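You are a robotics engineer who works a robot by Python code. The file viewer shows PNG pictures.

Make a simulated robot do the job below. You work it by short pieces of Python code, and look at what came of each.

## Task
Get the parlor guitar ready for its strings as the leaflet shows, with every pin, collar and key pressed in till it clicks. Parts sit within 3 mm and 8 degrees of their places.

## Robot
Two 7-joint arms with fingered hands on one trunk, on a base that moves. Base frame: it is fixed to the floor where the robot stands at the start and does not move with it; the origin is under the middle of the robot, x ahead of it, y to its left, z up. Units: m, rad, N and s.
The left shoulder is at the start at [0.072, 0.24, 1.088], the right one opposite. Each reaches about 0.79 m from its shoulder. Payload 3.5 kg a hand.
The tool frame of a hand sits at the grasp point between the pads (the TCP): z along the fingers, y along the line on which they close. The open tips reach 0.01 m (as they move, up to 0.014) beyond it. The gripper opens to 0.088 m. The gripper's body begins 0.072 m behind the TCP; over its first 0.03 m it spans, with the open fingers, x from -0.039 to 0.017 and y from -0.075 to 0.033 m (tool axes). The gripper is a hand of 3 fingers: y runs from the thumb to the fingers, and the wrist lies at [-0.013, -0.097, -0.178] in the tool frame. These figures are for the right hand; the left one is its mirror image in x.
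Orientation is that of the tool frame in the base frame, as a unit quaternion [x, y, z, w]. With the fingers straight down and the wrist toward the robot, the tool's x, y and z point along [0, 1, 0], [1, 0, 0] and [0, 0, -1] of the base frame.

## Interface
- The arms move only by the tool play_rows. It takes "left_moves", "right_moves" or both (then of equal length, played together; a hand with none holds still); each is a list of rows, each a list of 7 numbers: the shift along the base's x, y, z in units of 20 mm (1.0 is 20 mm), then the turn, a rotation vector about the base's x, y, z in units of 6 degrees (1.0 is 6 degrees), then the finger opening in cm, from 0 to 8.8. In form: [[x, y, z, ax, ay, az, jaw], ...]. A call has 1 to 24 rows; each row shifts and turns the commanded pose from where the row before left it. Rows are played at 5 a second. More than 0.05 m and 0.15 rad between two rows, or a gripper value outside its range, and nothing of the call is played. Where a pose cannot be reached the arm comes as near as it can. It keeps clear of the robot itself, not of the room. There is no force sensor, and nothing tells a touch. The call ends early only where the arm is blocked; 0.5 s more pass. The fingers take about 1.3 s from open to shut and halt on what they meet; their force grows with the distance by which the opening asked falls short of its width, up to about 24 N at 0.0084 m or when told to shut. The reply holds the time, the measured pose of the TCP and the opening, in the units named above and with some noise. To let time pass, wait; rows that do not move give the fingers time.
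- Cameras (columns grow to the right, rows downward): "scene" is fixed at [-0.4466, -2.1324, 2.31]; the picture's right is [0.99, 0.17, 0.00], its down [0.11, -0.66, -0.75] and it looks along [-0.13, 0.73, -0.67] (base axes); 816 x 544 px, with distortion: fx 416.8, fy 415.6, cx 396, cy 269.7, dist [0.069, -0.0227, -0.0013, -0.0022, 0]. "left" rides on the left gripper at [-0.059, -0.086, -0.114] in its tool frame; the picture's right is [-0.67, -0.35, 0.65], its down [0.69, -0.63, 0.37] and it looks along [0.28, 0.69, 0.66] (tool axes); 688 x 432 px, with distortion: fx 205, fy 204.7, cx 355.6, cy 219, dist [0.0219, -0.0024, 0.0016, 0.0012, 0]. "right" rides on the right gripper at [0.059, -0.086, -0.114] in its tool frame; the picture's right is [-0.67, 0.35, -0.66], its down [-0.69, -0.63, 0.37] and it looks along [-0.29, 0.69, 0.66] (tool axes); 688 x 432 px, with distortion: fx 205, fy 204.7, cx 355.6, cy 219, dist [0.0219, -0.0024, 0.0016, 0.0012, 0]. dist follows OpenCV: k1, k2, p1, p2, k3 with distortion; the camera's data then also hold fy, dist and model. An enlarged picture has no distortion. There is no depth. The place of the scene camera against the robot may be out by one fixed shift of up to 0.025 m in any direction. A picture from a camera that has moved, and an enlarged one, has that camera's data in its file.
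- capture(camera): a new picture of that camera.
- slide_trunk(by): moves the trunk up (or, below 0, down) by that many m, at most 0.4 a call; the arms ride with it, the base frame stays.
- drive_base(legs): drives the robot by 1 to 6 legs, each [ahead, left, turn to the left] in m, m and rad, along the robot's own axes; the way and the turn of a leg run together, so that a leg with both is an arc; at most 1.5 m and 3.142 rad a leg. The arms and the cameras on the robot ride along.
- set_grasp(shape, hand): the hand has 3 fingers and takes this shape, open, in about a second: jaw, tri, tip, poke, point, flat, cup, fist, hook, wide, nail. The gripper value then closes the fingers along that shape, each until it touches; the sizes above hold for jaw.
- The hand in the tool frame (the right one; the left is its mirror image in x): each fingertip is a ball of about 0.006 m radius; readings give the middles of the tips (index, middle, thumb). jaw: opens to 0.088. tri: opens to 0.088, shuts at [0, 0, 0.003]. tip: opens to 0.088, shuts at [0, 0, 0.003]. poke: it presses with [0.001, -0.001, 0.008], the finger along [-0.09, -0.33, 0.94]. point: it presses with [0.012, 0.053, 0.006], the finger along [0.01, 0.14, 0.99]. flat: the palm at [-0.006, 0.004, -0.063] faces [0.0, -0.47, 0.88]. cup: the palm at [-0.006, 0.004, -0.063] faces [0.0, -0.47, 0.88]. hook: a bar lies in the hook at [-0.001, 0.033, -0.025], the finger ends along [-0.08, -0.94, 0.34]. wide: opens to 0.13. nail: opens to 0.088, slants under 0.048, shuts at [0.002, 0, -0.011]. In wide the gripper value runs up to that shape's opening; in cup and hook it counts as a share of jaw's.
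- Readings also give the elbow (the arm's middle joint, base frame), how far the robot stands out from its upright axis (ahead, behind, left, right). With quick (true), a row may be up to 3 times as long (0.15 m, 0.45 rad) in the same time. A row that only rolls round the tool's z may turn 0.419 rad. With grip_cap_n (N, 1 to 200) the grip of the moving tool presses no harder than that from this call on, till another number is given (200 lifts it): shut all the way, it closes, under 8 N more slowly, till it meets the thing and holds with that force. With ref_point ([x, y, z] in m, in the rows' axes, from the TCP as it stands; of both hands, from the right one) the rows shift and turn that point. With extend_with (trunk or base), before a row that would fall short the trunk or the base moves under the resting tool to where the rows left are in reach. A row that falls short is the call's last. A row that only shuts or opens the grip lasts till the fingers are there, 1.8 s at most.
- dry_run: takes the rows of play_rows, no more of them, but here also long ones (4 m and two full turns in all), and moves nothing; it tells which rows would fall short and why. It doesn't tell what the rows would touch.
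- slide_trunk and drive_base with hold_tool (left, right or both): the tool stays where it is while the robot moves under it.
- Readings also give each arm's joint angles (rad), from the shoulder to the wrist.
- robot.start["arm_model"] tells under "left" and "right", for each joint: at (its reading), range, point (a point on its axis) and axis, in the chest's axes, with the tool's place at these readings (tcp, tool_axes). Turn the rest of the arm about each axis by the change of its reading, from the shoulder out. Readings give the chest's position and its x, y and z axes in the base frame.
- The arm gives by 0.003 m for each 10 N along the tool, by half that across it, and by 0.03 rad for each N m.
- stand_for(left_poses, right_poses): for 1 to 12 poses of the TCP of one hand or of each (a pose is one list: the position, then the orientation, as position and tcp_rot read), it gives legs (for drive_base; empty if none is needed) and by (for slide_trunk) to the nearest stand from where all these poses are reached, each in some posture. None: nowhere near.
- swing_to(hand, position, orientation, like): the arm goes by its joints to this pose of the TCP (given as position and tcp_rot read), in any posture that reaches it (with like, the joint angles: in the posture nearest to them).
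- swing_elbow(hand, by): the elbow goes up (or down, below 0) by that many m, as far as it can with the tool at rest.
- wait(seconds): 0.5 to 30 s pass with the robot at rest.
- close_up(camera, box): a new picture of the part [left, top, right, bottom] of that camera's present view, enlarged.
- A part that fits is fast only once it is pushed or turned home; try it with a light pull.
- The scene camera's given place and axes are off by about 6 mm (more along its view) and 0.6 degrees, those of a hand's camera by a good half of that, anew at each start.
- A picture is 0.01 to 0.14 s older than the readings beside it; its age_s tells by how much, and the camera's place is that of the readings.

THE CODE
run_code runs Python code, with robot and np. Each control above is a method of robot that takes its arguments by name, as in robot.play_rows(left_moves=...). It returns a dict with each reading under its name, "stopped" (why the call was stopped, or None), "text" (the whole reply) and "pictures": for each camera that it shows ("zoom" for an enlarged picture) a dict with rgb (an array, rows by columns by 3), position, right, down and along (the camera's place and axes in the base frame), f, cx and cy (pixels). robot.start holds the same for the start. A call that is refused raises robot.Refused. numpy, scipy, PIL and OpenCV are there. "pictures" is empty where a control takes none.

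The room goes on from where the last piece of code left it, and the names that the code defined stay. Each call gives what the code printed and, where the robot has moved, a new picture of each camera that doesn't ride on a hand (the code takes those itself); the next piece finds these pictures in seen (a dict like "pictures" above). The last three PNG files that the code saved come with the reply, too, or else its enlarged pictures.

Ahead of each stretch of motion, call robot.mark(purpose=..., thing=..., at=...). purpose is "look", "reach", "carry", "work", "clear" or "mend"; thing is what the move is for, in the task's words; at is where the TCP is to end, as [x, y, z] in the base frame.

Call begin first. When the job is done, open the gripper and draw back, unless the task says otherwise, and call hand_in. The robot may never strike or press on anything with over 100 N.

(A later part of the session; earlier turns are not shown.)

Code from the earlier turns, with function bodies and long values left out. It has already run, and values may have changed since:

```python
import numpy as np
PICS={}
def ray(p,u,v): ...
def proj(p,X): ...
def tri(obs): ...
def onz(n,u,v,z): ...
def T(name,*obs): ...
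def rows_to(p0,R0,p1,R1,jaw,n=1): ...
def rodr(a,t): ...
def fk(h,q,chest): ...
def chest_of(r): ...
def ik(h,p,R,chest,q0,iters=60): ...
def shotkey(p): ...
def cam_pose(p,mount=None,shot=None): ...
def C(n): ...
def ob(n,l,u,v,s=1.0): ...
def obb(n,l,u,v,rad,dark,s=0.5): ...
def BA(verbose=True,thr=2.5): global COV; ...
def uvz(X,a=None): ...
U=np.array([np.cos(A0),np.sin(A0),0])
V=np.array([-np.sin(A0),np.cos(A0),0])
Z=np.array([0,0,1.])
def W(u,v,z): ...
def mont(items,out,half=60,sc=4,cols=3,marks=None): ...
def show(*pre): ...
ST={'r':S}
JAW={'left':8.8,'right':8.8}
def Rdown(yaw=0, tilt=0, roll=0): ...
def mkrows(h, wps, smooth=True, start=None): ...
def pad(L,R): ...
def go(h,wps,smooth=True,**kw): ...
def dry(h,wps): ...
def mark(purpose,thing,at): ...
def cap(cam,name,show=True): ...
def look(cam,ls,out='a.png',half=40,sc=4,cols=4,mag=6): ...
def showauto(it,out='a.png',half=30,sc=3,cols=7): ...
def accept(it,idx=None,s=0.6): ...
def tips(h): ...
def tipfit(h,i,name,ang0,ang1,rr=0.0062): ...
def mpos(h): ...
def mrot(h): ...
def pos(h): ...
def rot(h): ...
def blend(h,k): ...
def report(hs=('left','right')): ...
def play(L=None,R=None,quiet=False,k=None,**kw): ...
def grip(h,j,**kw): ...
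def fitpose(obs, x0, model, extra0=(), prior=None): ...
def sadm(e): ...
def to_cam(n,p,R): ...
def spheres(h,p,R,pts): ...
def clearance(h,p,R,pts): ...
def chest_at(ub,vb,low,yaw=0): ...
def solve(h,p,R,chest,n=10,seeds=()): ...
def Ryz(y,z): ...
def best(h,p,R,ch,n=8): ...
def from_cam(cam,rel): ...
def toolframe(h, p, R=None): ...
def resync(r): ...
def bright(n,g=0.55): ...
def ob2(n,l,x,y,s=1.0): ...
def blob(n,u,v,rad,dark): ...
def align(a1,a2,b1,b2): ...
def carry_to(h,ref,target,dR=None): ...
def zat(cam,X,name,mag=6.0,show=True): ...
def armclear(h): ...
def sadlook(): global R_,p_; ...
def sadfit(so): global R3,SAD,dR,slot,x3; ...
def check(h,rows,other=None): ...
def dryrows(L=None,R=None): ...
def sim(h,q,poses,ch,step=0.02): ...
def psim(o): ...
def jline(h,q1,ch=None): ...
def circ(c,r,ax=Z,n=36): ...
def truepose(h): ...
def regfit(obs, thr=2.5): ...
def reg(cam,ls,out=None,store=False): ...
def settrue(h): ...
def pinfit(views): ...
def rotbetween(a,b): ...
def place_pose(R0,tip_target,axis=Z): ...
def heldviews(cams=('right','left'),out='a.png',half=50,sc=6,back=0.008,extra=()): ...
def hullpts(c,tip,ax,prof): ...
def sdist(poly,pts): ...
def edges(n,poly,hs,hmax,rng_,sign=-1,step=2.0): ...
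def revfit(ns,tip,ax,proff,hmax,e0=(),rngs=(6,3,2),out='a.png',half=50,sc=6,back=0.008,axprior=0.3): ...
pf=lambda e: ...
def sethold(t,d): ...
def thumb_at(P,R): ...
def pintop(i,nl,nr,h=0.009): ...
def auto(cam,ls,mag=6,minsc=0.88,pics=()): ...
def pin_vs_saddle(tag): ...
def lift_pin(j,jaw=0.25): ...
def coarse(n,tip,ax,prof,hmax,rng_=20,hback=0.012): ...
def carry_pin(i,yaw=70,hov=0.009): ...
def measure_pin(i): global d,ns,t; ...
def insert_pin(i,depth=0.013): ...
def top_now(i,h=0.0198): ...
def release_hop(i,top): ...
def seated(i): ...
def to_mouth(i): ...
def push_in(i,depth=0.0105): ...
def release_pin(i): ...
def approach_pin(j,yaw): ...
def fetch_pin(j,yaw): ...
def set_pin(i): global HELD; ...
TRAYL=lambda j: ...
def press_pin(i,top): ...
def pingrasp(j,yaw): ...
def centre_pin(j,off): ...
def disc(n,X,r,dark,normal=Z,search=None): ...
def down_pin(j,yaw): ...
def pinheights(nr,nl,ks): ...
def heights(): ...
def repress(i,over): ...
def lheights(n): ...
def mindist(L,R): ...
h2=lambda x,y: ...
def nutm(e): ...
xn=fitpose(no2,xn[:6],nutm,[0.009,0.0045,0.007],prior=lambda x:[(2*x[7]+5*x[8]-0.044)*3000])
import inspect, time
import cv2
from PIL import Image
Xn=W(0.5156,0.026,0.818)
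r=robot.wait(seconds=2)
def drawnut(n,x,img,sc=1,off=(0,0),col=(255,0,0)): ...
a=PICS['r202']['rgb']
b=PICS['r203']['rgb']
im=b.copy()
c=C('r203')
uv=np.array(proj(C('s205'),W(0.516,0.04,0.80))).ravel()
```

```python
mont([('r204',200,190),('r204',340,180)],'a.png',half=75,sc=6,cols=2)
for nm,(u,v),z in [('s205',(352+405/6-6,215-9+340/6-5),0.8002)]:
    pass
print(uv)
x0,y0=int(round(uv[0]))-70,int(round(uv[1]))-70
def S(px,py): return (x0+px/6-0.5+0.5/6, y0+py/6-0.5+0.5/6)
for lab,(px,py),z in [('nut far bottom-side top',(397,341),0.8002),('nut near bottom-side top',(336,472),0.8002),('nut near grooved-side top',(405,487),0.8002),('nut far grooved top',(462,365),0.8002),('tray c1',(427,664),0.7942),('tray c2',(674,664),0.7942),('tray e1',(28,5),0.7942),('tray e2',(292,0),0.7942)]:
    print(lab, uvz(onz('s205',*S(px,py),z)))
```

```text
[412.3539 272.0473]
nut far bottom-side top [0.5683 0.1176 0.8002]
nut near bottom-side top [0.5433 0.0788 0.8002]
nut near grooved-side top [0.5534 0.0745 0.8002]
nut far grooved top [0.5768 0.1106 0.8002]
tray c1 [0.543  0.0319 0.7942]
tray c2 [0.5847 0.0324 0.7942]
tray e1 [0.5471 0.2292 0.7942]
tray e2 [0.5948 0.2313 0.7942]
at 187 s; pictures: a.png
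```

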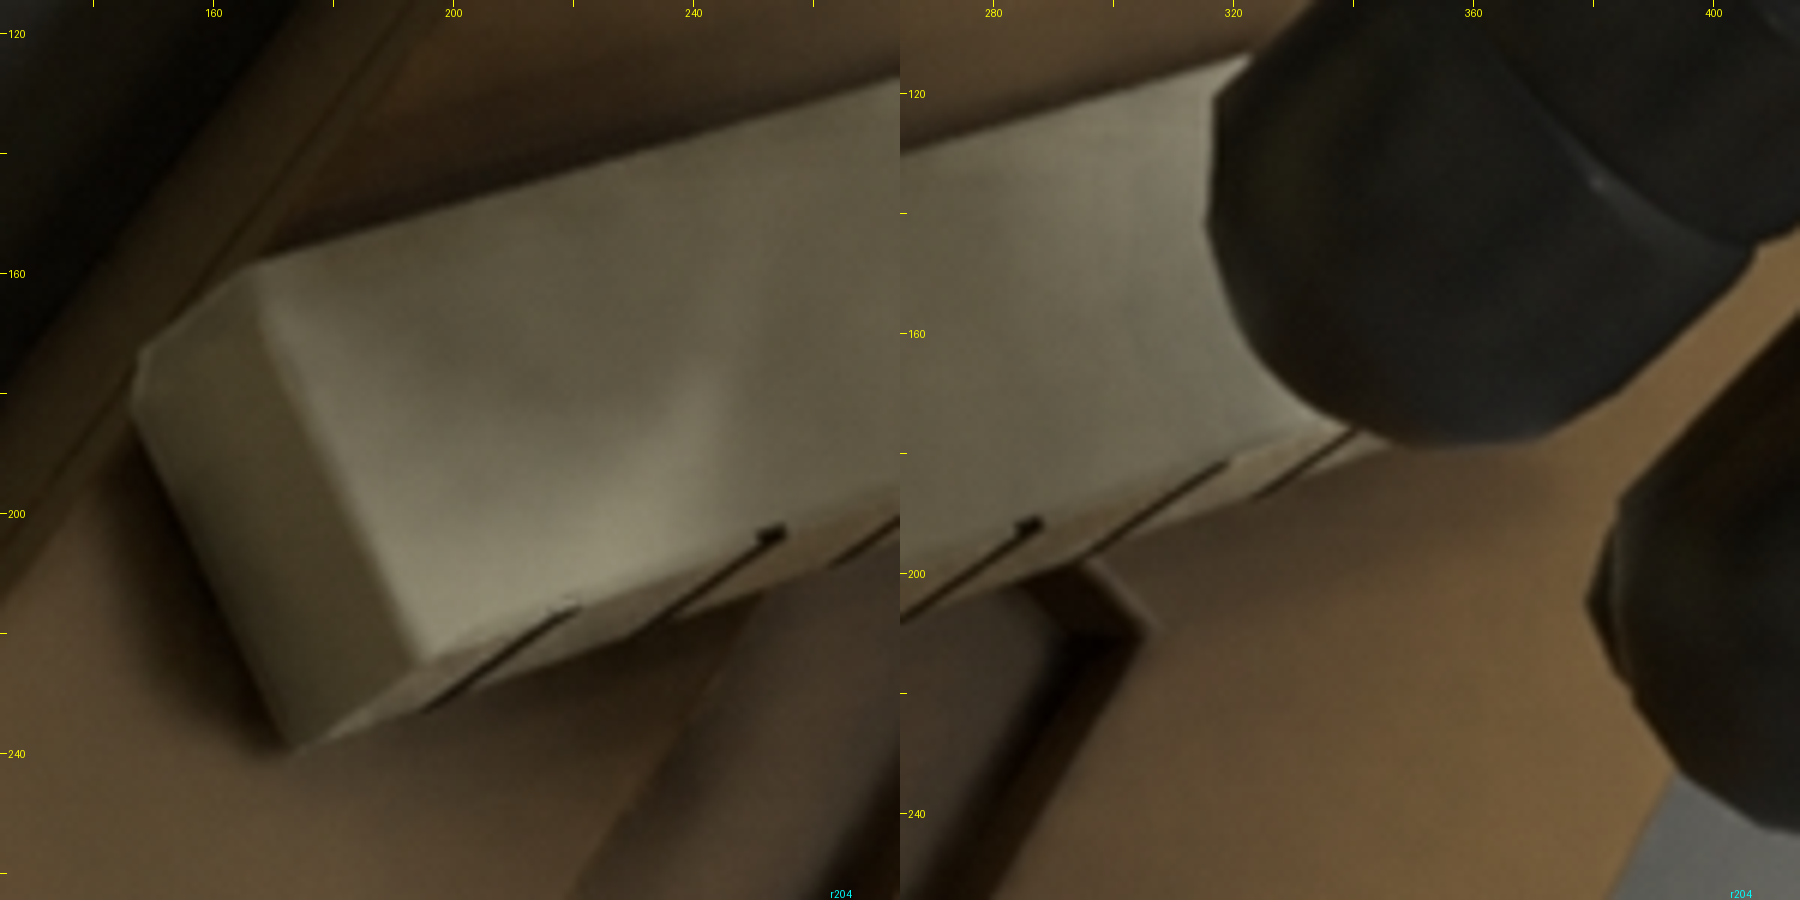

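```python
print(onz('s205',uv[0],uv[1],0.80), uvz(onz('s205',uv[0],uv[1],0.80)), W(0.516,0.04,0.80))
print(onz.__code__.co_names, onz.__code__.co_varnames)
print(C('s205').keys())
print(ray(C('s205'),uv[0],uv[1]))
print(x0,y0,S(336,472))
```

```text
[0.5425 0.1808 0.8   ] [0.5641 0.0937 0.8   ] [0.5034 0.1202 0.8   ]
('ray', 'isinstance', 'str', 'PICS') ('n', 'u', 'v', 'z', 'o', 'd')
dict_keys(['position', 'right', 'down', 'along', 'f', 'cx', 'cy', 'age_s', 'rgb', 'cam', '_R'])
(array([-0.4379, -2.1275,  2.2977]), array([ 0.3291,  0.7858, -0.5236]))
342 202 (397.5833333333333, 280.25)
at 187 s; pictures: none, as the robot has not moved
```

```python
def oz(n,u,v,z): return onz(C(n),u,v,z)
for lab,(px,py),z in [('nut far bottom-side top',(397,341),0.8002),('nut near bottom-side top',(336,472),0.8002),('nut near grooved-side top',(405,487),0.8002),('nut far grooved top',(462,365),0.8002),('tray c1',(427,664),0.7942),('tray c2',(674,664),0.7942),('tray e1',(28,5),0.7942),('tray e2',(292,0),0.7942),('slot ne',(540,603),0.7942),('slot fe',(447,440),0.7942)]:
    print(lab, np.round(uvz(oz('s205',*S(px,py),z))*1000,1))
for lab,(u,v),z in [('near bot-side top',(165.5,158.5),0.8002),('near grooved top',(195,225),0.8002),('near grooved low',(172,240),0.7942),('near bot-side low',(144,177),0.7942),('top edge bot-side',(323,113.5),0.8002),('g1',(221,216),0.8002),('g2',(255,203),0.8002),('g3',(288,191.5),0.8002),('g4',(319,181.5),0.8002),('g low1',(195,233),0.7942),('g low2',(229,221),0.7942),('g low3',(263,209),0.7942),('g low4',(295,197.5),0.7942),('g low5',(323,187.5),0.7942),('slot corner',(308,209),0.7942),('tray -u edge',(160,165),0.7942),('tray -u edge',(195,115),0.7942),('tray +u edge',(392,234),0.7942),('tray +u edge',(305,415),0.7942)]:
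    print(lab, np.round(uvz(oz('r204',u,v,z))*1000,1))
```

```text
nut far bottom-side top [519.9  63.1 800.2]
nut near bottom-side top [496.   25.7 800.2]
nut near grooved-side top [505.9  21.6 800.2]
nut far grooved top [528.2  56.2 800.2]
tray c1 [496.4 -19.4 794.2]
tray c2 [536.8 -19.1 794.2]
tray e1 [498.1 170.9 794.2]
tray e2 [544.2 172.7 794.2]
slot ne [521.2  -2.4 794.2]
slot fe [522.9  43.2 794.2]
near bot-side top [495.2  26.1 800.2]
near grooved top [504.2  21.2 800.2]
near grooved low [504.5  20.9 794.2]
near bot-side low [495.8  25.6 794.2]
top edge bot-side [512.8  54.  800.2]
g1 [506.8  25.4 800.2]
g2 [510.4  31.3 800.2]
g3 [514.1  37.3 800.2]
g4 [517.9  43.1 800.2]
g low1 [507.   24.4 794.2]
g low2 [510.6  30.2 794.2]
g low3 [514.5  36.3 794.2]
g low4 [518.3  42.4 794.2]
g low5 [521.8  48.  794.2]
slot corner [521.3  42.5 794.2]
tray -u edge [496.8  29.1 794.2]
tray -u edge [497.   40.4 794.2]
tray +u edge [537.2  51.3 794.2]
tray +u edge [536.5  13.9 794.2]
at 187 s; pictures: none, as the robot has not moved
```

```python
NC=W(0.5116,0.0421,0.7972)
mark('mend','nut',NC)
r=robot.set_grasp(shape='tip',hand='right'); ST['r']=r; JAW['right']=8.8
print(r['right_fingertips'], r['right_opening'], r['right_shape'])
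report(('right',))
cap('right','r206')
zat('scene',W(0.516,0.02,0.84),'s206',show=False)
uv=np.array(proj(C('s206'),W(0.516,0.02,0.84))).ravel()
mont([('s206',uv[0],uv[1])],'b.png',half=80,sc=5,cols=1)
```

```text
[[0.0005, 0.0483, 0.0017], [-0.0074, -0.0031, -0.0351], [-0.0002, -0.0484, 0.0019]] 0.0807 tip
right meas [516.5   9.2 823.8] est [515.    8.  825.5] drot [0.25 0.21 0.18] open 0.0807 elbow [ 0.345 -0.224  1.179] q [1.567, 1.937, -1.967, 2.361, 2.389, -0.735, -1.236] t 187.7
at 188 s; pictures: scene, r206.png, b.png
```

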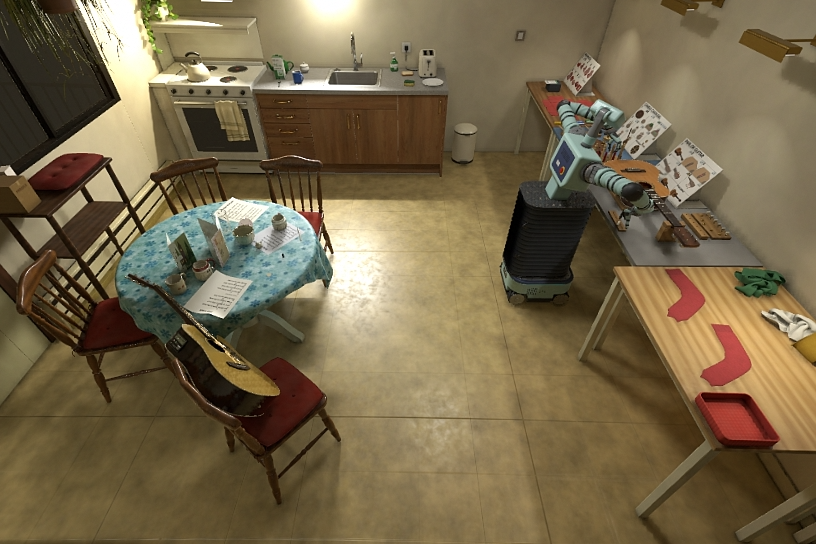

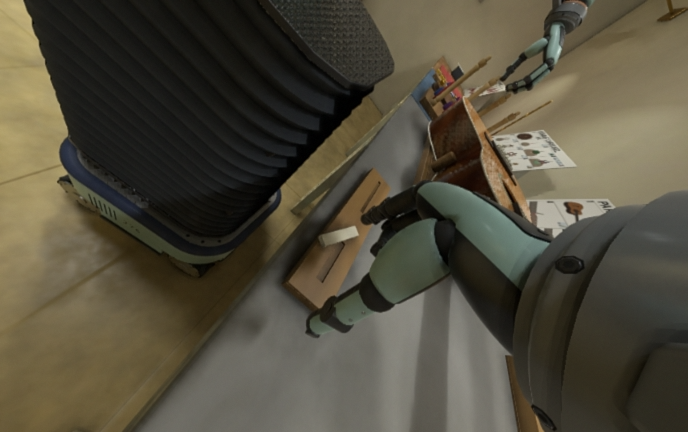

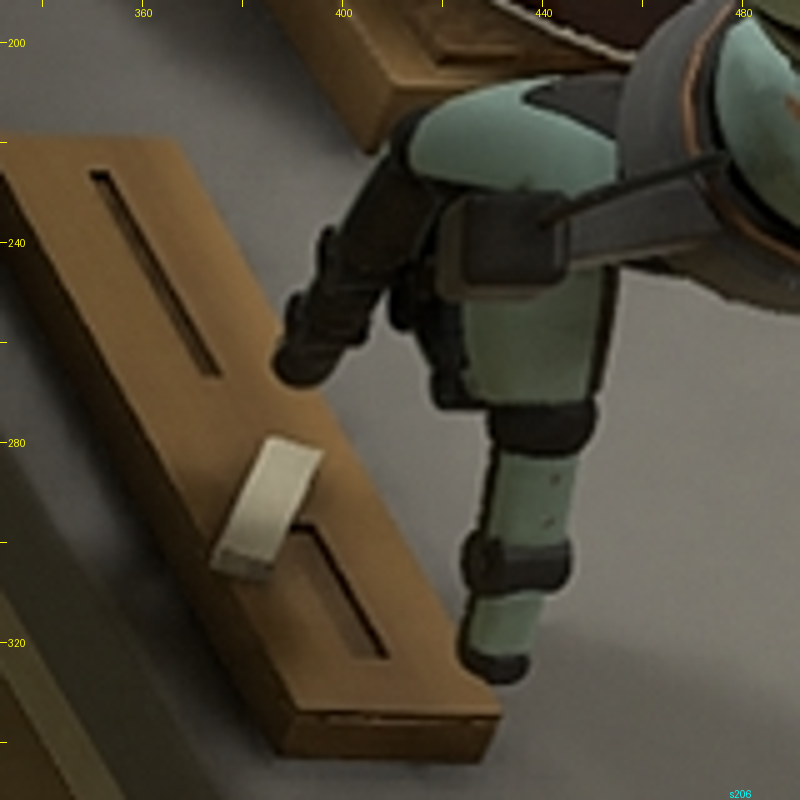

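```python
from scipy.spatial.transform import Rotation as Rot
print(type(Rdown(0)), Rdown(0))
def Rroll(yaw,phi,tilt=0):
    # phi>0: fingers point toward tool +x side (camera side goes up)
    R0=Rdown(yaw,tilt)
    M=R0.as_matrix() if hasattr(R0,'as_matrix') else R0
    M2=M@Rot.from_euler('y',phi,degrees=True).as_matrix()
    return Rot.from_matrix(M2) if hasattr(R0,'as_matrix') else M2
def axes(R):
    M=R.as_matrix() if hasattr(R,'as_matrix') else R
    return np.round(np.array([uvz(M[:,i]) for i in range(3)]),3)
print(axes(Rroll(57.8,45))); print(axes(Rroll(0,-45)))
ch=chest_of(ST['r']); q0=np.array(ST['r']['right_joint angles'])
print(sim.__doc__)
for p1 in (30,45,55,65):
    poses=[(NC+0.02*Z,Rroll(57.8,p1)),(NC,Rroll(57.8,p1)),(W(0.56,0.0,0.88),Rroll(30,p1-30)),(W(0.66,-0.11,0.96),Rroll(5,p1-80)),(W(0.7245,-0.1405,0.93),Rroll(0,p1-90)),(W(0.7245,-0.1405,0.906),Rroll(0,p1-90))]
    o=sim('right',q0,poses,ch); print(p1); psim(o)
```

```text
<class 'scipy.spatial.transform._rotation.Rotation'> Rotation.from_matrix(array([[-0.1564,  0.9877,  0.    ],
                            [ 0.9877,  0.1564,  0.    ],
                            [ 0.    ,  0.    , -1.    ]]))
[[-0.598  0.377  0.707]
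 [ 0.533  0.846  0.   ]
 [-0.598  0.377 -0.707]]
[[ 0.     0.707 -0.707]
 [ 1.    -0.     0.   ]
 [-0.    -0.707 -0.707]]
None
30
  err   0.2 clr   64 thumb/table    margin 0.13 minq6 0.65 q [ 1.52  1.79 -2.02  2.24  2.73 -0.65 -0.87] elbow [ 0.38 -0.22  1.16]
  err   0.0 clr   44 thumb/table    margin 0.10 minq6 0.60 q [ 1.47  1.74 -2.03  2.21  2.76 -0.6  -0.96] elbow [ 0.4  -0.22  1.15]
  err  48.4 clr   55 thumb/table    margin 0.00 minq6 0.44 q [ 1.73  2.15 -1.95  2.51  1.26 -0.62  0.65] elbow [ 0.28 -0.22  1.18]
  err  56.6 clr   66 knuckle/neck   margin 0.00 minq6 0.72 q [ 2.2   1.72 -2.22  2.49  1.15 -1.83  1.54] elbow [ 0.41 -0.2   1.21]
  err   0.0 clr   31 thumb/neck     margin 0.10 minq6 1.84 q [ 2.06  1.43 -2.26  2.17  1.11 -1.85  1.64] elbow [ 0.48 -0.17  1.21]
  err   0.0 clr    8 thumb/neck     margin 0.30 minq6 1.84 q [ 1.99  1.38 -2.27  2.15  1.08 -1.84  1.71] elbow [ 0.5  -0.16  1.2 ]
45
  err  18.8 clr   49 thumb/table    margin 0.00 minq6 0.75 q [ 0.9   1.69 -1.35  2.06  2.86 -0.99 -0.7 ] elbow [ 0.39 -0.23  1.12]
  err   8.3 clr   34 thumb/table    margin 0.00 minq6 0.99 q [ 0.73  1.63 -1.19  2.02  2.86 -0.99 -0.68] elbow [ 0.39 -0.23  1.1 ]
  err   0.2 clr   47 thumb/table    margin 0.02 minq6 0.26 q [ 0.65  2.16 -0.98  2.44  2.37 -0.26 -0.35] elbow [ 0.31 -0.2   1.24]
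  err 125.9 clr   54 knuckle/neck   margin 0.00 minq6 0.02 q [-0.12  2.57 -0.28  2.42  2.86  0.56 -0.89] elbow [ 0.39 -0.11  1.32]
  err 113.6 clr   33 thumb/neck     margin 0.00 minq6 0.65 q [-0.43  2.57  0.    2.18  2.86  0.97 -1.63] elbow [ 0.44 -0.11  1.29]
  err 173.7 clr   63 thumb/neck     margin 0.00 minq6 1.12 q [-0.58  2.57  0.32  2.18  2.86  1.28 -2.06] elbow [ 0.46 -0.11  1.27]
55
  err  23.0 clr   43 fore/rest      margin 0.00 minq6 0.76 q [ 0.35  1.48 -0.67  1.93  2.86 -1.31 -0.34] elbow [ 0.36 -0.23  1.04]
  err   0.2 clr   26 palm2/table    margin 0.00 minq6 1.31 q [ 0.35  1.43 -0.69  1.88  2.84 -1.31 -0.36] elbow [ 0.36 -0.23  1.03]
  err  24.7 clr   40 palm2/table    margin 0.00 minq6 0.43 q [ 0.75  2.11 -1.1   2.33  2.84 -0.43 -0.68] elbow [ 0.32 -0.21  1.22]
  err 114.7 clr   47 knuckle/neck   margin 0.00 minq6 0.01 q [-0.09  2.57 -0.34  2.34  2.86  0.32 -0.61] elbow [ 0.39 -0.11  1.32]
  err 121.1 clr  -14 knuckle/head   margin 0.00 minq6 0.38 q [-0.46  2.57 -0.21  2.13  2.86  0.55 -0.77] elbow [ 0.44 -0.12  1.28]
  err 106.2 clr  -14 knuckle/head   margin 0.00 minq6 0.59 q [-0.52  2.57 -0.15  2.11  2.86  0.63 -0.93] elbow [ 0.45 -0.12  1.27]
65
  err  25.8 clr   30 fore/rest      margin 0.00 minq6 0.77 q [ 0.2   1.22 -0.38  1.8   2.86 -1.65 -0.  ] elbow [ 0.34 -0.22  0.97]
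  err   0.2 clr   12 palm2/table    margin 0.00 minq6 1.66 q [ 0.21  1.18 -0.41  1.75  2.85 -1.66 -0.03] elbow [ 0.34 -0.21  0.96]
  err   0.0 clr   26 palm2/table    margin 0.06 minq6 0.97 q [-0.42  1.48  0.36  2.16  2.41 -0.97  0.04] elbow [ 0.27 -0.24  1.07]
  err   0.0 clr   72 knuckle/neck   margin 0.29 minq6 0.92 q [-0.65  1.79  0.87  2.21  1.51 -1.23  1.01] elbow [ 0.32 -0.23  1.17]
  err   0.0 clr   46 thumb/head     margin 0.35 minq6 1.08 q [-0.76  2.13  0.73  1.98  1.29 -1.08  1.2 ] elbow [ 0.39 -0.2   1.21]
  err   0.0 clr   24 thumb/head     margin 0.33 minq6 1.02 q [-0.82  2.17  0.71  1.97  1.2  -1.02  1.27] elbow [ 0.4  -0.19  1.21]
at 188 s; pictures: none, as the robot has not moved
```

```python
PL=W(0.7245,-0.1405,0.906)
for p1 in (30,35,40,45,50):
    print('p1',p1)
    for lab,(p,R) in (('pick',(NC,Rroll(57.8,p1))),('place',(PL,Rroll(0,p1-90)))):
        s=solve('right',p,R,ch,n=14,seeds=[q0])
        print(lab,len(s))
        for t in s[:4]: print('   ',t if not isinstance(t,tuple) else [np.round(x,2) for x in t])
print([ (j['range']) for j in robot.start['arm_model']['right']['joints']] if 'joints' in robot.start['arm_model']['right'] else robot.start['arm_model']['right'])
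```

```text
p1 30
Traceback (most recent call last):
  File "code125", line 5, in <module>
    s=solve('right',p,R,ch,n=14,seeds=[q0])
  File "code30", line 25, in solve
    q,e=ik(h,p,R,chest,q0,40)
        ~~^^^^^^^^^^^^^^^^^^^
  File "code11", line 22, in ik
    e=np.r_[p-pp,0.2*Rot.from_matrix(R@RR.T).as_rotvec()]
                                     ~^~~~~
ValueError: matmul: Input operand 0 does not have enough dimensions (has 0, gufunc core with signature (n?,k),(k,m?)->(n?,m?) requires 1)
at 188 s; pictures: none, as the robot has not moved
```

```python
for p1 in (30,35,40,45,50):
    print('p1',p1)
    for lab,(p,R) in (('pick',(NC,Rroll(57.8,p1))),('place',(PL,Rroll(0,p1-90)))):
        s=solve('right',p,R.as_matrix(),ch,n=14,seeds=[q0])
        print(lab,len(s))
        for t in s[:4]: print('   ',t if not isinstance(t,tuple) else [np.round(x,2) for x in t])
print(robot.start['arm_model']['right'])
```

```text
p1 30
pick 7
Traceback (most recent call last):
  File "code126", line 6, in <module>
    for t in s[:4]: print('   ',t if not isinstance(t,tuple) else [np.round(x,2) for x in t])
                                                                   ~~~~~~~~^^^^^
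numpy._core._exceptions._UFuncNoLoopError: ufunc 'multiply' did not contain a loop with signature matching types (dtype('<U11'), dtype('float64')) -> None
at 188 s; pictures: none, as the robot has not moved
```

```python
def fmt(t): return [x if isinstance(x,str) else np.round(x,2).tolist() for x in t]
for p1 in (30,35,40,45,50):
    print('p1',p1)
    for lab,(p,R) in (('pick',(NC,Rroll(57.8,p1))),('place',(PL,Rroll(0,p1-90)))):
        s=solve('right',p,R.as_matrix(),ch,n=14,seeds=[q0])
        print(lab,len(s))
        for t in s[:4]: print('   ',fmt(t))
print(robot.start['arm_model']['right'])
```

```text
p1 30
pick 7
    [0.05, 0.04, 'thumb/table', [0.7, 1.74, -1.15, 2.21, -0.92, 0.7, 2.07]]
    [0.05, 0.04, 'thumb/table', [0.05, 0.48, 0.34, 2.18, -2.64, 2.47, 1.78]]
    [0.04, 0.04, 'thumb/table', [1.8, -0.04, 2.41, 2.19, 0.72, 2.52, -0.59]]
    [0.04, 0.04, 'thumb/table', [1.45, 1.74, -2.01, 2.21, 2.76, -0.6, -0.95]]
place 6
    [0.02, 0.01, 'thumb/neck', [1.67, 1.47, -1.86, 2.16, 1.06, -1.96, 1.6]]
    [0.01, 0.01, 'thumb/neck', [0.83, -0.4, 0.81, 2.14, 2.06, 1.2, 1.53]]
    [0.01, 0.01, 'thumb/neck', [-0.91, 2.57, 0.6, 2.02, 1.14, -1.62, 1.71]]
    [0.01, 0.01, 'thumb/neck', [0.93, 1.4, -0.94, 2.15, 2.65, 2.15, 3.0]]
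p1 35
pick 5
    [0.05, 0.04, 'thumb/table', [0.6, 1.69, -1.04, 2.14, -0.9, 0.82, 2.04]]
    [0.05, 0.04, 'thumb/table', [0.05, 0.55, 0.29, 2.11, -2.48, 2.37, 1.89]]
    [0.04, 0.04, 'thumb/table', [0.08, 0.46, 0.35, 2.12, -2.7, 2.58, 1.72]]
    [0.04, 0.04, 'thumb/table', [1.71, -0.1, 2.33, 2.14, -0.12, -2.86, -1.35]]
place 6
    [0.02, 0.01, 'thumb/neck', [1.69, 1.51, -1.84, 2.16, 1.06, -1.85, 1.55]]
    [0.02, 0.01, 'thumb/neck', [1.03, 1.48, -1.05, 2.16, 1.04, -2.02, 1.38]]
    [0.02, 0.01, 'thumb/neck', [2.14, 1.37, -2.42, 2.15, 1.05, -1.68, 1.7]]
    [0.01, 0.01, 'thumb/neck', [2.18, -0.26, 2.47, 2.15, 0.1, -0.61, -2.69]]
p1 40
pick 9
    [0.05, 0.04, 'thumb/table', [0.0, 1.03, -0.01, 2.05, 2.38, -1.66, 0.08]]
    [0.04, 0.04, 'thumb/table', [0.11, 0.43, 0.36, 2.05, 2.68, -2.71, 0.82]]
    [0.04, 0.04, 'thumb/table', [0.54, 1.64, -0.95, 2.08, 2.73, -0.94, -0.62]]
    [0.04, 0.04, 'thumb/table', [1.8, 1.58, -2.46, 2.07, -0.3, 0.76, 1.52]]
place 8
    [0.02, 0.02, 'thumb/neck', [0.47, 0.82, -0.06, 2.13, 0.73, -2.18, 0.7]]
    [0.02, 0.02, 'thumb/neck', [0.49, 0.47, 0.15, 2.13, 2.15, 2.09, 2.0]]
    [0.02, 0.02, 'thumb/neck', [1.69, 1.56, -1.82, 2.17, 1.06, -1.74, 1.5]]
    [0.02, 0.02, 'thumb/neck', [0.47, 0.79, -0.03, 2.13, 2.32, 2.18, 2.28]]
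p1 45
pick 10
    [0.04, 0.04, 'thumb/table', [0.12, 1.35, -0.35, 1.99, -1.31, 1.32, 2.18]]
    [0.04, 0.04, 'thumb/table', [0.22, 1.46, -0.52, 2.0, -1.15, 1.19, 2.13]]
    [0.04, 0.04, 'thumb/table', [0.18, 1.42, -0.45, 2.0, -1.21, 1.23, 2.15]]
    [0.04, 0.04, 'thumb/table', [1.72, -0.0, 2.41, 2.01, -0.37, -2.74, -1.35]]
place 9
    [0.03, 0.02, 'thumb/neck', [1.69, 1.6, -1.79, 2.16, 1.06, -1.63, 1.45]]
    [0.03, 0.02, 'thumb/neck', [0.61, 1.32, -0.42, 2.13, 1.06, -2.0, 1.14]]
    [0.03, 0.02, 'thumb/neck', [1.12, 1.58, -1.11, 2.16, 1.09, -1.77, 1.35]]
    [0.03, 0.02, 'thumb/neck', [0.48, 0.7, 0.07, 2.12, 0.74, -2.19, 0.6]]
p1 50
pick 6
    [0.04, 0.03, 'thumb/table', [0.06, 0.77, 0.11, 1.93, 2.54, -2.09, 0.38]]
    [0.04, 0.03, 'thumb/table', [0.11, 1.23, -0.28, 1.93, 2.61, -1.48, -0.1]]
    [0.04, 0.03, 'thumb/table', [0.13, 0.47, 0.32, 1.93, -2.64, 2.69, 1.73]]
    [0.04, 0.03, 'thumb/table', [0.11, 0.52, 0.28, 1.93, 2.7, -2.55, 0.75]]
place 8
    [0.03, 0.02, 'thumb/neck', [1.53, 1.65, -1.59, 2.16, 1.09, -1.55, 1.38]]
    [0.03, 0.02, 'thumb/neck', [1.68, 1.65, -1.75, 2.16, 1.08, -1.52, 1.4]]
    [0.03, 0.02, 'thumb/neck', [0.5, 0.59, 0.18, 2.12, 2.34, 2.2, 2.09]]
    [0.03, 0.02, 'thumb/neck', [2.11, -0.23, 2.28, 2.14, 2.33, 0.88, 0.66]]
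{'at': [2.28341, 0.91193, -1.29067, 2.14047, -2.21116, 1.95669, -2.04169], 'range': [[-1.15192, 2.96706], [-0.40143, 2.56563], [-2.56563, 2.56563], [0.03491, 2.51327], [-2.86234, 2.86234], [-2.86234, 2.86234], [-3.00197, 3.00197]], 'point': [[0.0368, -0.1744, 0.0005], [0.0518, -0.2321, 0.0319], [0.1076, -0.2675, 0.0936], [0.2446, -0.3234, 0.2465], [0.251, -0.2284, 0.2585], [0.2248, -0.0368, 0.2383], [0.2664, -0.0368, 0.2023]], 'axis': [[-0.0006, -0.9557, 0.2943], [0.6559, -0.2225, -0.7213], [0.6176, -0.3913, 0.6823], [-0.7503, -0.033, 0.6603], [-0.1345, 0.9855, -0.1037], [-0.1285, 0.3943, -0.91], [0.7551, 0.0017, -0.6556]], 'slides': [False, False, False, False, False, False, False], 'tcp': [0.3567, -0.0238, 0.0846], 'tool_axes': [[-0.0008, 1.0, 0.0016], [0.978, 0.0004, 0.2085], [0.2085, 0.0017, -0.978]]}
at 188 s; pictures: none, as the robot has not moved
```

```python
P1=38
Rp=Rroll(57.8,P1); Rq=Rroll(0,P1-90)
rows=mkrows('right',[dict(p=NC+0.018*Z,R=Rp,jaw=5.2)])
print(len(rows)); print(dryrows(None,rows))
o=sim('right',q0,[(NC+0.018*Z,Rp),(NC,Rp),(NC+0.03*Z,Rp)],ch); psim(o)
qa,e=ik('right',NC+0.03*Z,Rp.as_matrix(),ch,np.array([1.0,1.7,-1.5,2.13,2.8,-0.8,-0.8]))
qb,e2=ik('right',PL+0.025*Z,Rq.as_matrix(),ch,np.array([1.4,1.58,-1.5,2.16,1.07,-1.75,1.45]))
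print(qa,e,qb,e2)
for s in np.linspace(0,1,9):
    q=qa+(qb-qa)*s
    out=fk('right',q,ch)
    p,M=out[0],out[1]
    print(round(s,2),np.round(uvz(p)*1000),np.round(uvz(M[:,1]),2),np.round(uvz(M[:,2]),2))
```

```text
8
every row is in reach
True
  err   8.9 clr   55 thumb/table    margin 0.00 minq6 0.74 q [ 1.35  1.74 -1.85  2.15  2.86 -0.8  -0.86] elbow [ 0.39 -0.22  1.15]
  err   5.2 clr   38 thumb/table    margin 0.00 minq6 0.78 q [ 1.21  1.7  -1.75  2.11  2.86 -0.78 -0.89] elbow [ 0.4  -0.23  1.13]
  err   2.3 clr   54 thumb/table    margin 0.00 minq6 0.81 q [ 1.23  1.77 -1.69  2.17  2.86 -0.84 -0.78] elbow [ 0.38 -0.23  1.15]
[ 1.0443  1.7727 -1.4772  2.1691  2.8424 -0.8581 -0.7394] 9.996167374268286e-06 [ 1.4647  1.5856 -1.4765  2.1866  1.1236 -1.8675  1.4199] 8.822517088211799e-06
0.0 [512.  42. 827.] [0.53 0.85 0.  ] [-0.52  0.33 -0.79]
0.12 [500.  25. 820.] [ 0.44  0.88 -0.16] [-0.59  0.15 -0.79]
0.25 [501.  -0. 811.] [ 0.38  0.86 -0.35] [-0.62 -0.05 -0.78]
0.38 [515. -31. 805.] [ 0.38  0.76 -0.53] [-0.59 -0.24 -0.77]
0.5 [542. -64. 806.] [ 0.46  0.6  -0.66] [-0.53 -0.41 -0.74]
0.62 [581. -94. 817.] [ 0.6   0.4  -0.69] [-0.44 -0.55 -0.71]
0.75 [ 627. -119.  841.] [ 0.78  0.22 -0.58] [-0.33 -0.65 -0.68]
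0.88 [ 677. -135.  878.] [ 0.94  0.08 -0.34] [-0.18 -0.73 -0.66]
1.0 [ 724. -140.  931.] [ 1. -0.  0.] [-0.   -0.79 -0.62]
at 188 s; pictures: scene
```

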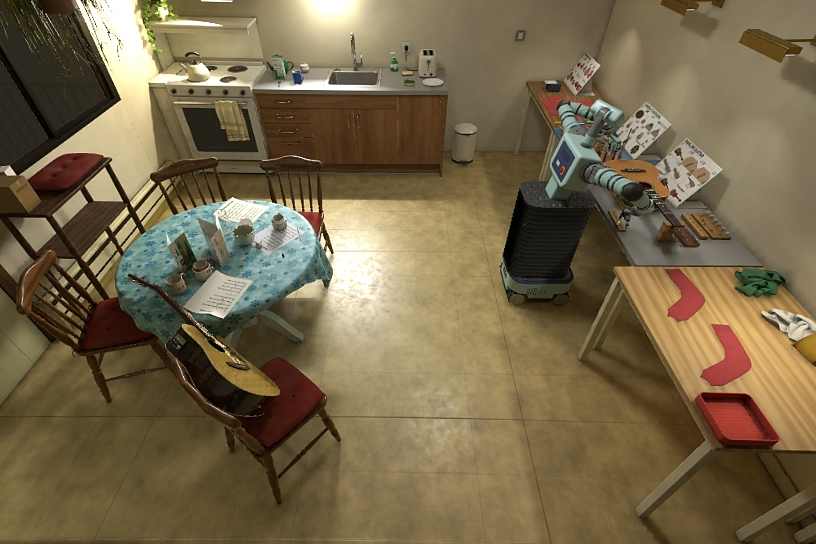

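```python
P1=36
Rp=Rroll(57.8,P1); Rq=Rroll(0,P1-90)
BC=np.array([0.0014,0,0.0013])   # ball-centre midpoint in tool frame
gdir=np.cos(np.radians(32.2))*U-np.sin(np.radians(32.2))*V
ddir=np.sin(np.radians(32.2))*U+np.cos(np.radians(32.2))*V
Btgt=W(0.5116,0.0421,0.8002)+0.001*gdir
def tcp_for(B,R): return B-R.apply(BC)
mark('mend','nut',tcp_for(Btgt,Rp))
rows=mkrows('right',[dict(p=tcp_for(Btgt+0.0095*Z,Rp),R=Rp,jaw=5.0)])
print(len(rows),dryrows(None,rows))
r=play(R=rows)
print(ST['r']['right_fingertips'],ST['r']['right_opening'])
cap('right','r207',show=False)
zat('right',Btgt,'r208',mag=6)
zat('scene',Btgt,'s208',show=False)
uv=np.array(proj(C('s208'),Btgt)).ravel()
mont([('s208',uv[0],uv[1])],'b.png',half=70,sc=6,cols=1)
```

```text
every row is in reach
8 True
right meas [513.9  42.4 809.6] est [514.1  40.6 809.9] drot [ 0.2  -0.17  0.07] open 0.0498 elbow [ 0.391 -0.222  1.146] q [1.326, 1.745, -1.84, 2.161, 2.864, -0.763, -0.89] t 189.9
[[0.0, 0.0311, 0.0044], [-0.0069, -0.0027, -0.0404], [0.0003, -0.0324, 0.0035]] 0.0498
at 190 s; pictures: scene, r208.png, b.png
```

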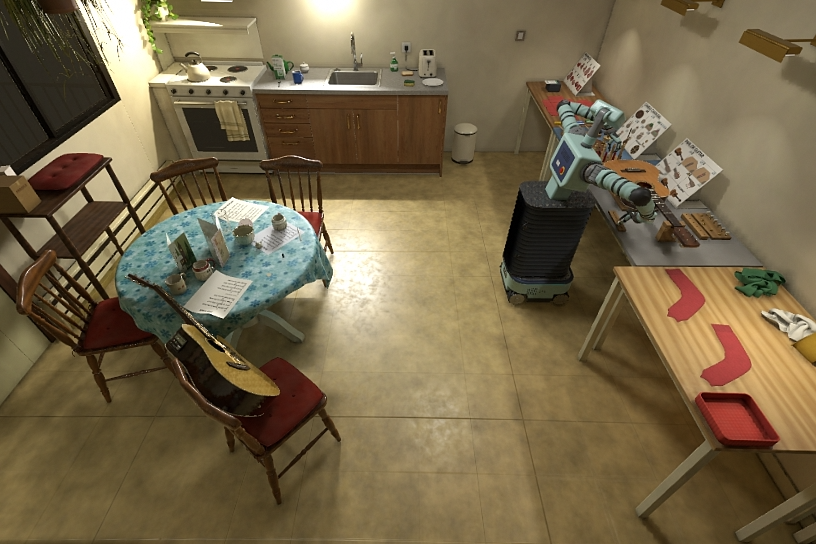

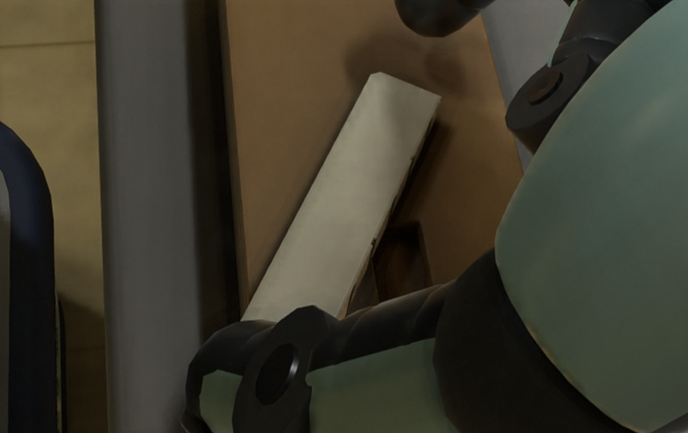

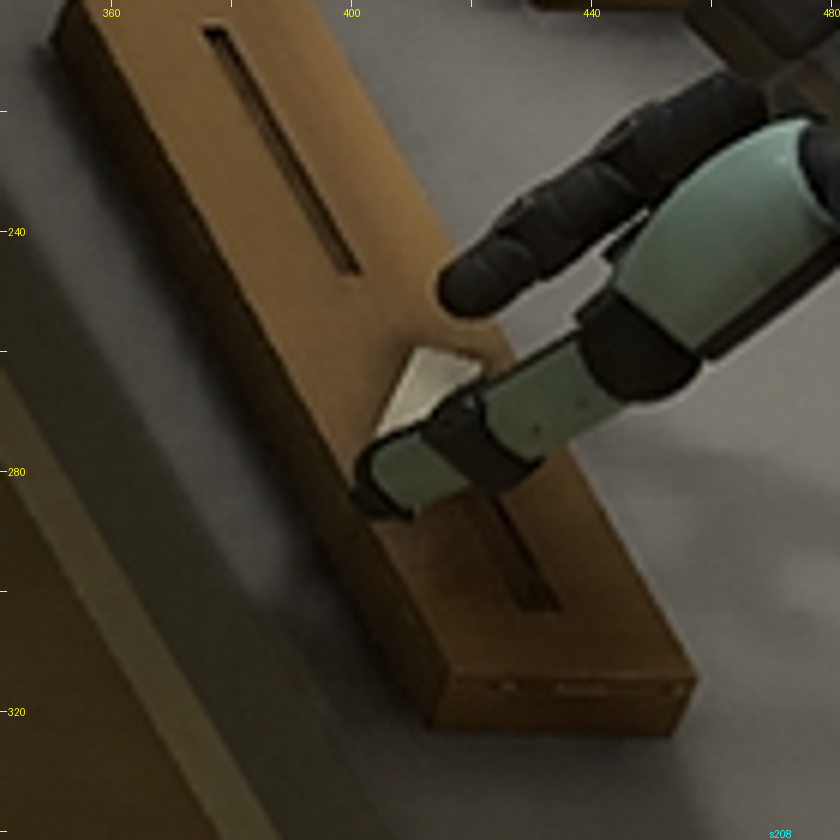

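```python
zat('right',Btgt+0.028*ddir+0.006*Z,'r209',show=False)
zat('right',Btgt-0.028*ddir+0.006*Z,'r210',show=False)
def ov(n,pts,rad=0.0055,col=(255,0,0),im=None):
    c=C(n); im=np.ascontiguousarray(PICS[n]['rgb']).copy() if im is None else im
    for t in pts:
        uv=np.array(proj(c,t)).ravel(); d=np.dot(t-np.array(c['position']),c['along'])
        cv2.circle(im,(int(round(uv[0]*16)),int(round(uv[1]*16))),int(16*c['f']*rad/d),col,1,cv2.LINE_AA,4)
    return im
def ovl(n,segs,col=(0,255,0),im=None):
    c=C(n); im=np.ascontiguousarray(PICS[n]['rgb']).copy() if im is None else im
    for a,b in segs:
        p=np.array(proj(c,a)).ravel(); q=np.array(proj(c,b)).ravel()
        cv2.line(im,tuple(np.round(p*16).astype(int).tolist()),tuple(np.round(q*16).astype(int).tolist()),col,1,cv2.LINE_AA,4)
    return im
def boxsegs(c,ax):
    import itertools
    S_=[]
    for i in range(3):
        o=[k for k in range(3) if k!=i]
        for s1,s2 in itertools.product((-1,1),(-1,1)):
            b=c+s1*ax[o[0]]+s2*ax[o[1]]
            S_.append((b-ax[i],b+ax[i]))
    return S_
def gam(im,g=0.6): return (255*(im/255.)**g).astype(np.uint8)
segs=boxsegs(NC,[0.022*ddir,0.005*gdir,0.003*Z])
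T=tips('right')[[0,2]]
print(np.round([uvz(t)*1000 for t in T],1))
ims=[ovl(n,segs,im=ov(n,T,im=gam(PICS[n]['rgb']))) for n in ('r209','r210')]
Image.fromarray(np.vstack(ims)).resize((1032,1296),Image.LANCZOS).save('a.png')
```

```text
[[528.4  68.7 806.3]
 [494.8  14.8 807.2]]
at 190 s; pictures: a.png
```

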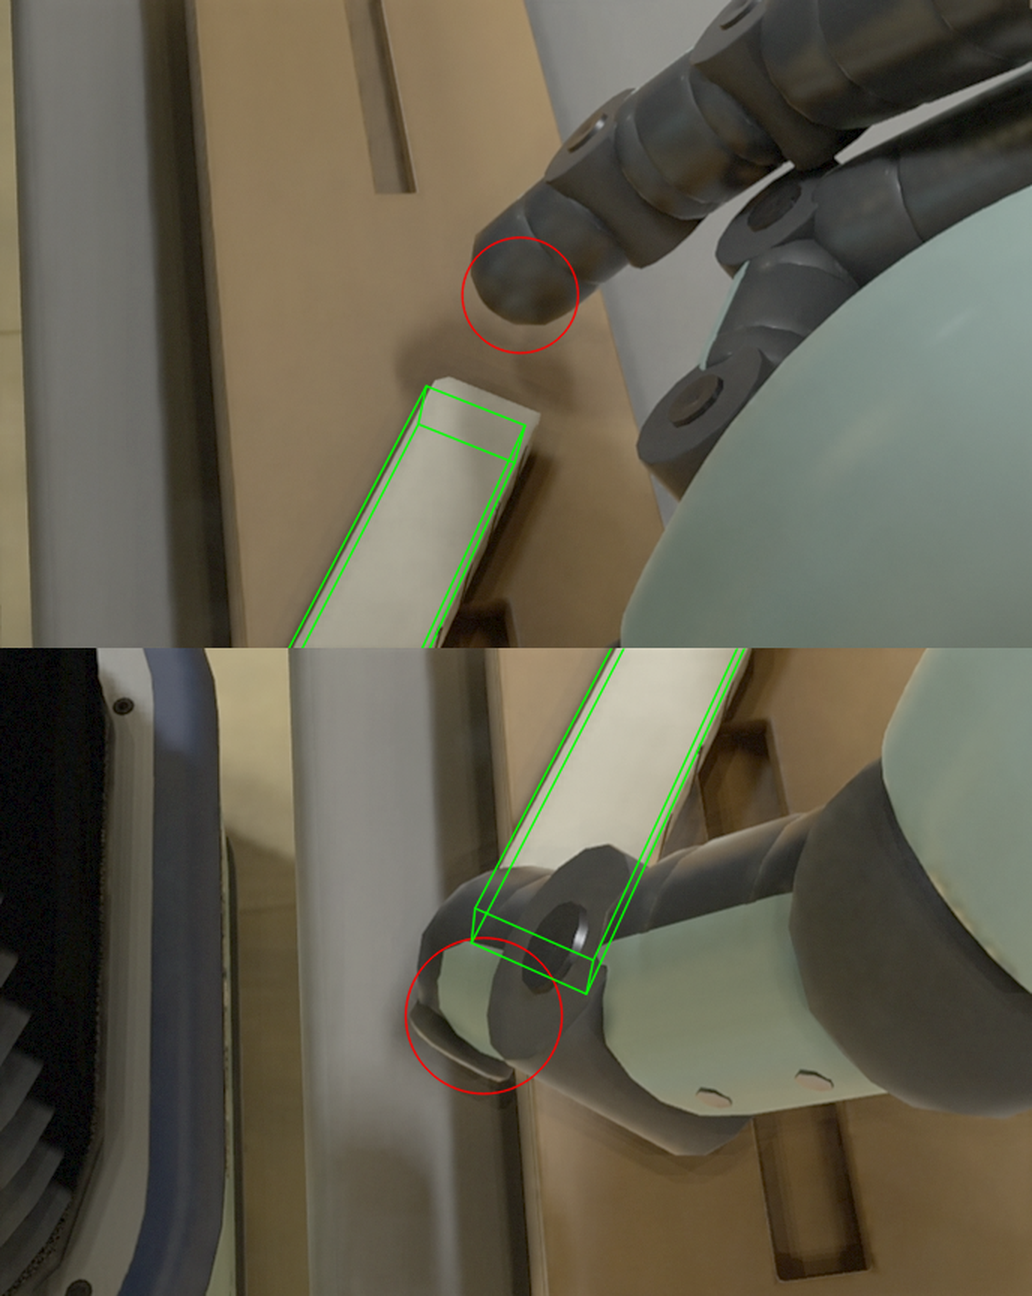

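```python
uv=np.array(proj(C('s208'),Btgt)).ravel(); x0,y0=int(round(uv[0]))-70,int(round(uv[1]))-70
def tr(obs):
    A=np.zeros((3,3)); b=np.zeros(3); R_=[]
    for c,u,v in obs:
        if isinstance(c,str): c=C(c)
        o,d=ray(c,u,v); P=np.eye(3)-np.outer(d,d); A+=P; b+=P@o; R_.append((o,P))
    X=np.linalg.solve(A,b)
    return X,[round(1000*np.linalg.norm(P@(X-o)),2) for o,P in R_]
def nf(X): 
    d=X-NC; return np.round(1000*np.array([d@ddir,d@gdir,d@Z]),1)
for lab,a,b in [('far bot top',(290.5,249.5),(418,346)),('far groove top',(360,275.3),(482,364)),('index',(352,180),(469,287))]:
    X,res=tr([('r209',*a),('s208',*S(*b))]); print(lab,nf(X),res)
X,res=tr([('r210',333,208),('s208',*S(392,478))]); print('thumb',nf(X),res)
print([nf(t) for t in T])
```

```text
far bot top [25.  -4.9  1.4] [np.float64(0.03), np.float64(0.03)]
far groove top [25.5  5.5  1.3] [np.float64(0.2), np.float64(0.2)]
index [35.9 -0.9  8.2] [np.float64(0.43), np.float64(0.43)]
thumb [-27.1  -0.4   8. ] [np.float64(0.31), np.float64(0.31)]
[array([31.5,  0. ,  9.1]), array([-32. ,   0.3,  10. ])]
at 190 s; pictures: none, as the robot has not moved
```

```python
rows=mkrows('right',[dict(d=-0.001*ddir+0.0018*gdir-0.003*Z,n=1),dict(d=-0.0055*Z,n=2)],smooth=False)
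print(rows)
play(R=rows)
print(ST['r']['right_fingertips'],ST['r']['right_opening'])
zat('right',Btgt+0.024*ddir,'r211',show=False)
zat('right',Btgt-0.024*ddir,'r212',show=False)
zat('scene',Btgt,'s211',show=False)
Image.fromarray(np.vstack([gam(PICS[n]['rgb']) for n in ('r211','r212')])).resize((1032,1296),Image.LANCZOS).save('a.png')
mont([('s211',uv[0],uv[1])],'b.png',half=70,sc=6,cols=1)
```

```text
[[0.0630250850534253, -0.08141153882594704, -0.15000000000000013, 0.0, 0.0, 0.0, 5.0], [0.0, 0.0, -0.1375000000000015, 0.0, 0.0, 0.0, 5.0], [0.0, 0.0, -0.13749999999999596, 0.0, 0.0, 0.0, 5.0]]
right meas [516.3  41.  802. ] est [515.   39.2 801.3] drot [ 0.4  -0.49  0.06] open 0.0497 elbow [ 0.396 -0.223  1.143] q [1.302, 1.728, -1.834, 2.136, 2.883, -0.759, -0.927] t 191.1
[[0.0008, 0.0316, 0.0033], [-0.0069, -0.0027, -0.0404], [0.0003, -0.0324, 0.0035]] 0.0497
at 191 s; pictures: scene, a.png, b.png
```

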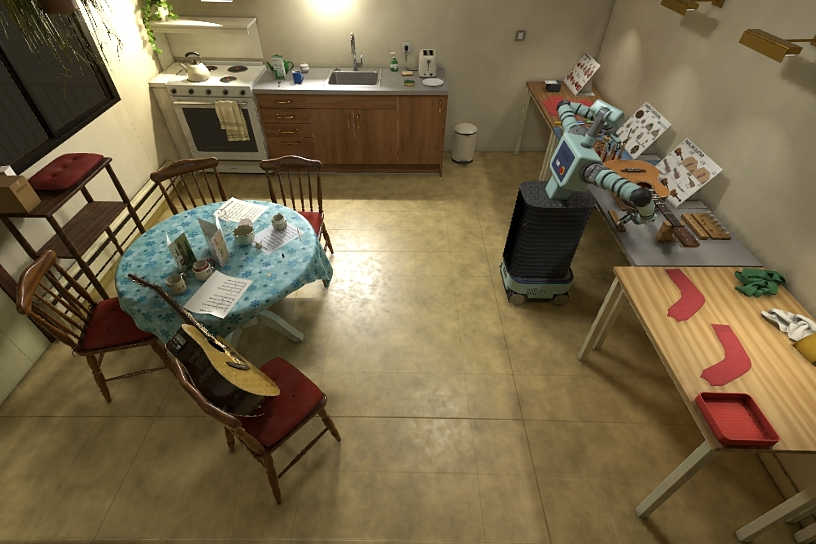

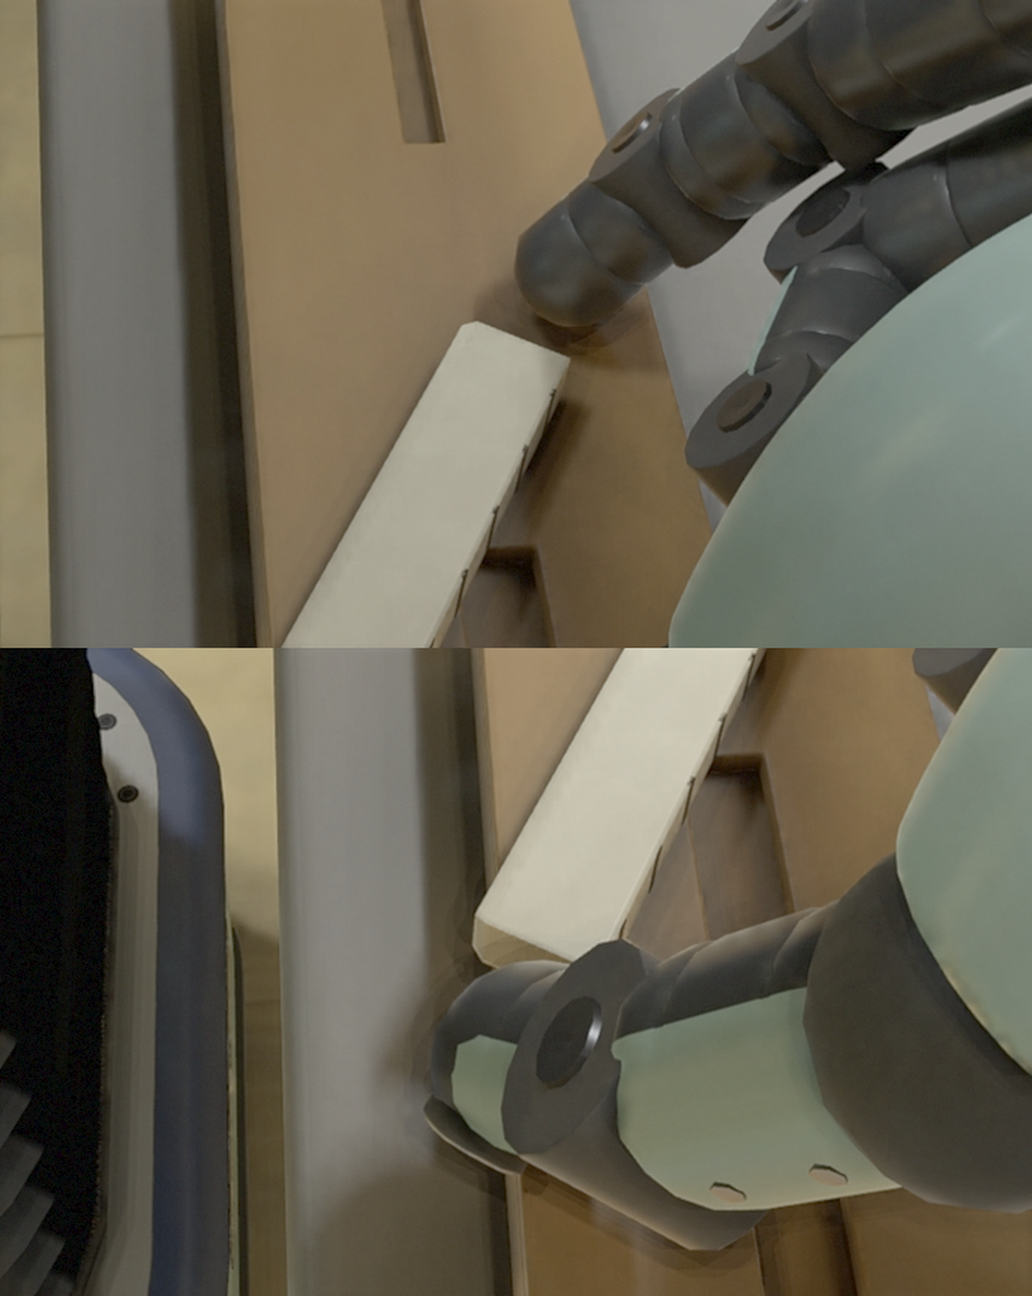

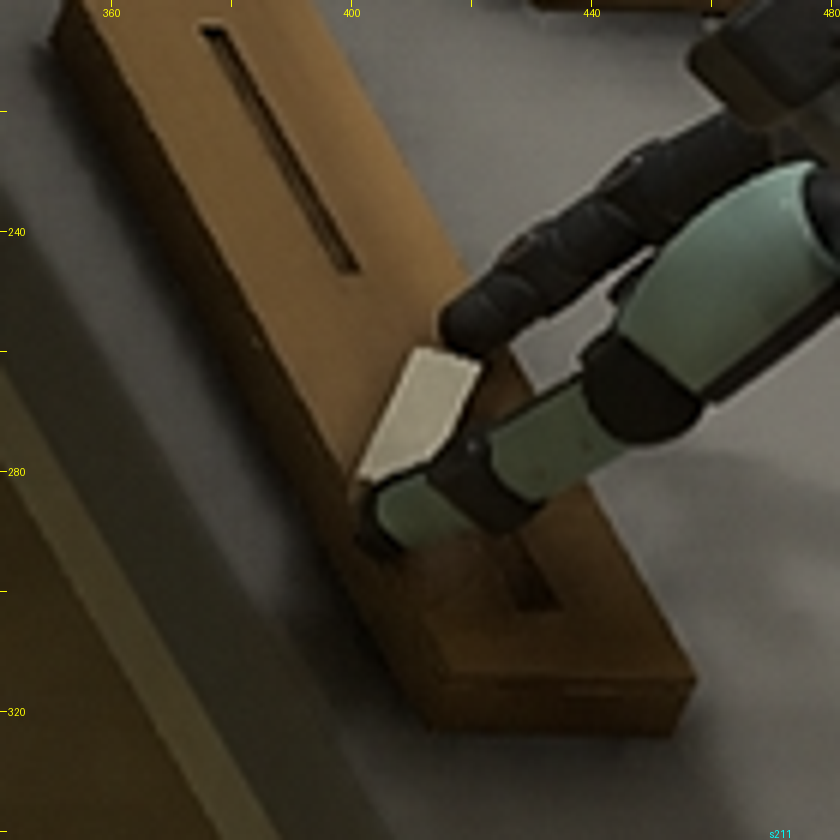

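```python
rows=mkrows('right',[dict(d=-0.0005*ddir,jaw=4.55,n=1),dict(d=-0.0013*Z,n=1),dict(d=0*Z,jaw=3.6,n=1),dict(d=0*Z,n=1)],smooth=False)
print(rows)
play(R=rows,grip_cap_n=7)
print(ST['r']['right_fingertips'],ST['r']['right_opening'])
zat('right',Btgt+0.020*ddir,'r213',show=False)
zat('right',Btgt-0.020*ddir,'r214',show=False)
zat('scene',Btgt,'s213',show=False)
Image.fromarray(np.vstack([gam(PICS[n]['rgb']) for n in ('r213','r214')])).resize((1032,1296),Image.LANCZOS).save('a.png')
mont([('s213',uv[0],uv[1])],'b.png',half=70,sc=6,cols=1)
```

```text
[[-0.009848547739771396, -0.022978383481380565, 0.0, 0.0, 0.0, 0.0, 4.55], [0.0, 0.0, -0.06499999999999839, 0.0, 0.0, 0.0, 4.55], [0.0, 0.0, 0.0, 0.0, 0.0, 0.0, 3.6], [0.0, 0.0, 0.0, 0.0, 0.0, 0.0, 3.6]]
right meas [515.   41.  802.8] est [515.   39.3 800.2] drot [ 0.35 -0.23  0.03] open 0.0391 elbow [ 0.396 -0.223  1.143] q [1.3, 1.73, -1.834, 2.138, 2.883, -0.757, -0.929] t 192.3
[[0.0008, 0.026, 0.0028], [-0.0066, -0.003, -0.0473], [0.0009, -0.0258, 0.0032]] 0.0391
at 192 s; pictures: scene, a.png, b.png
```

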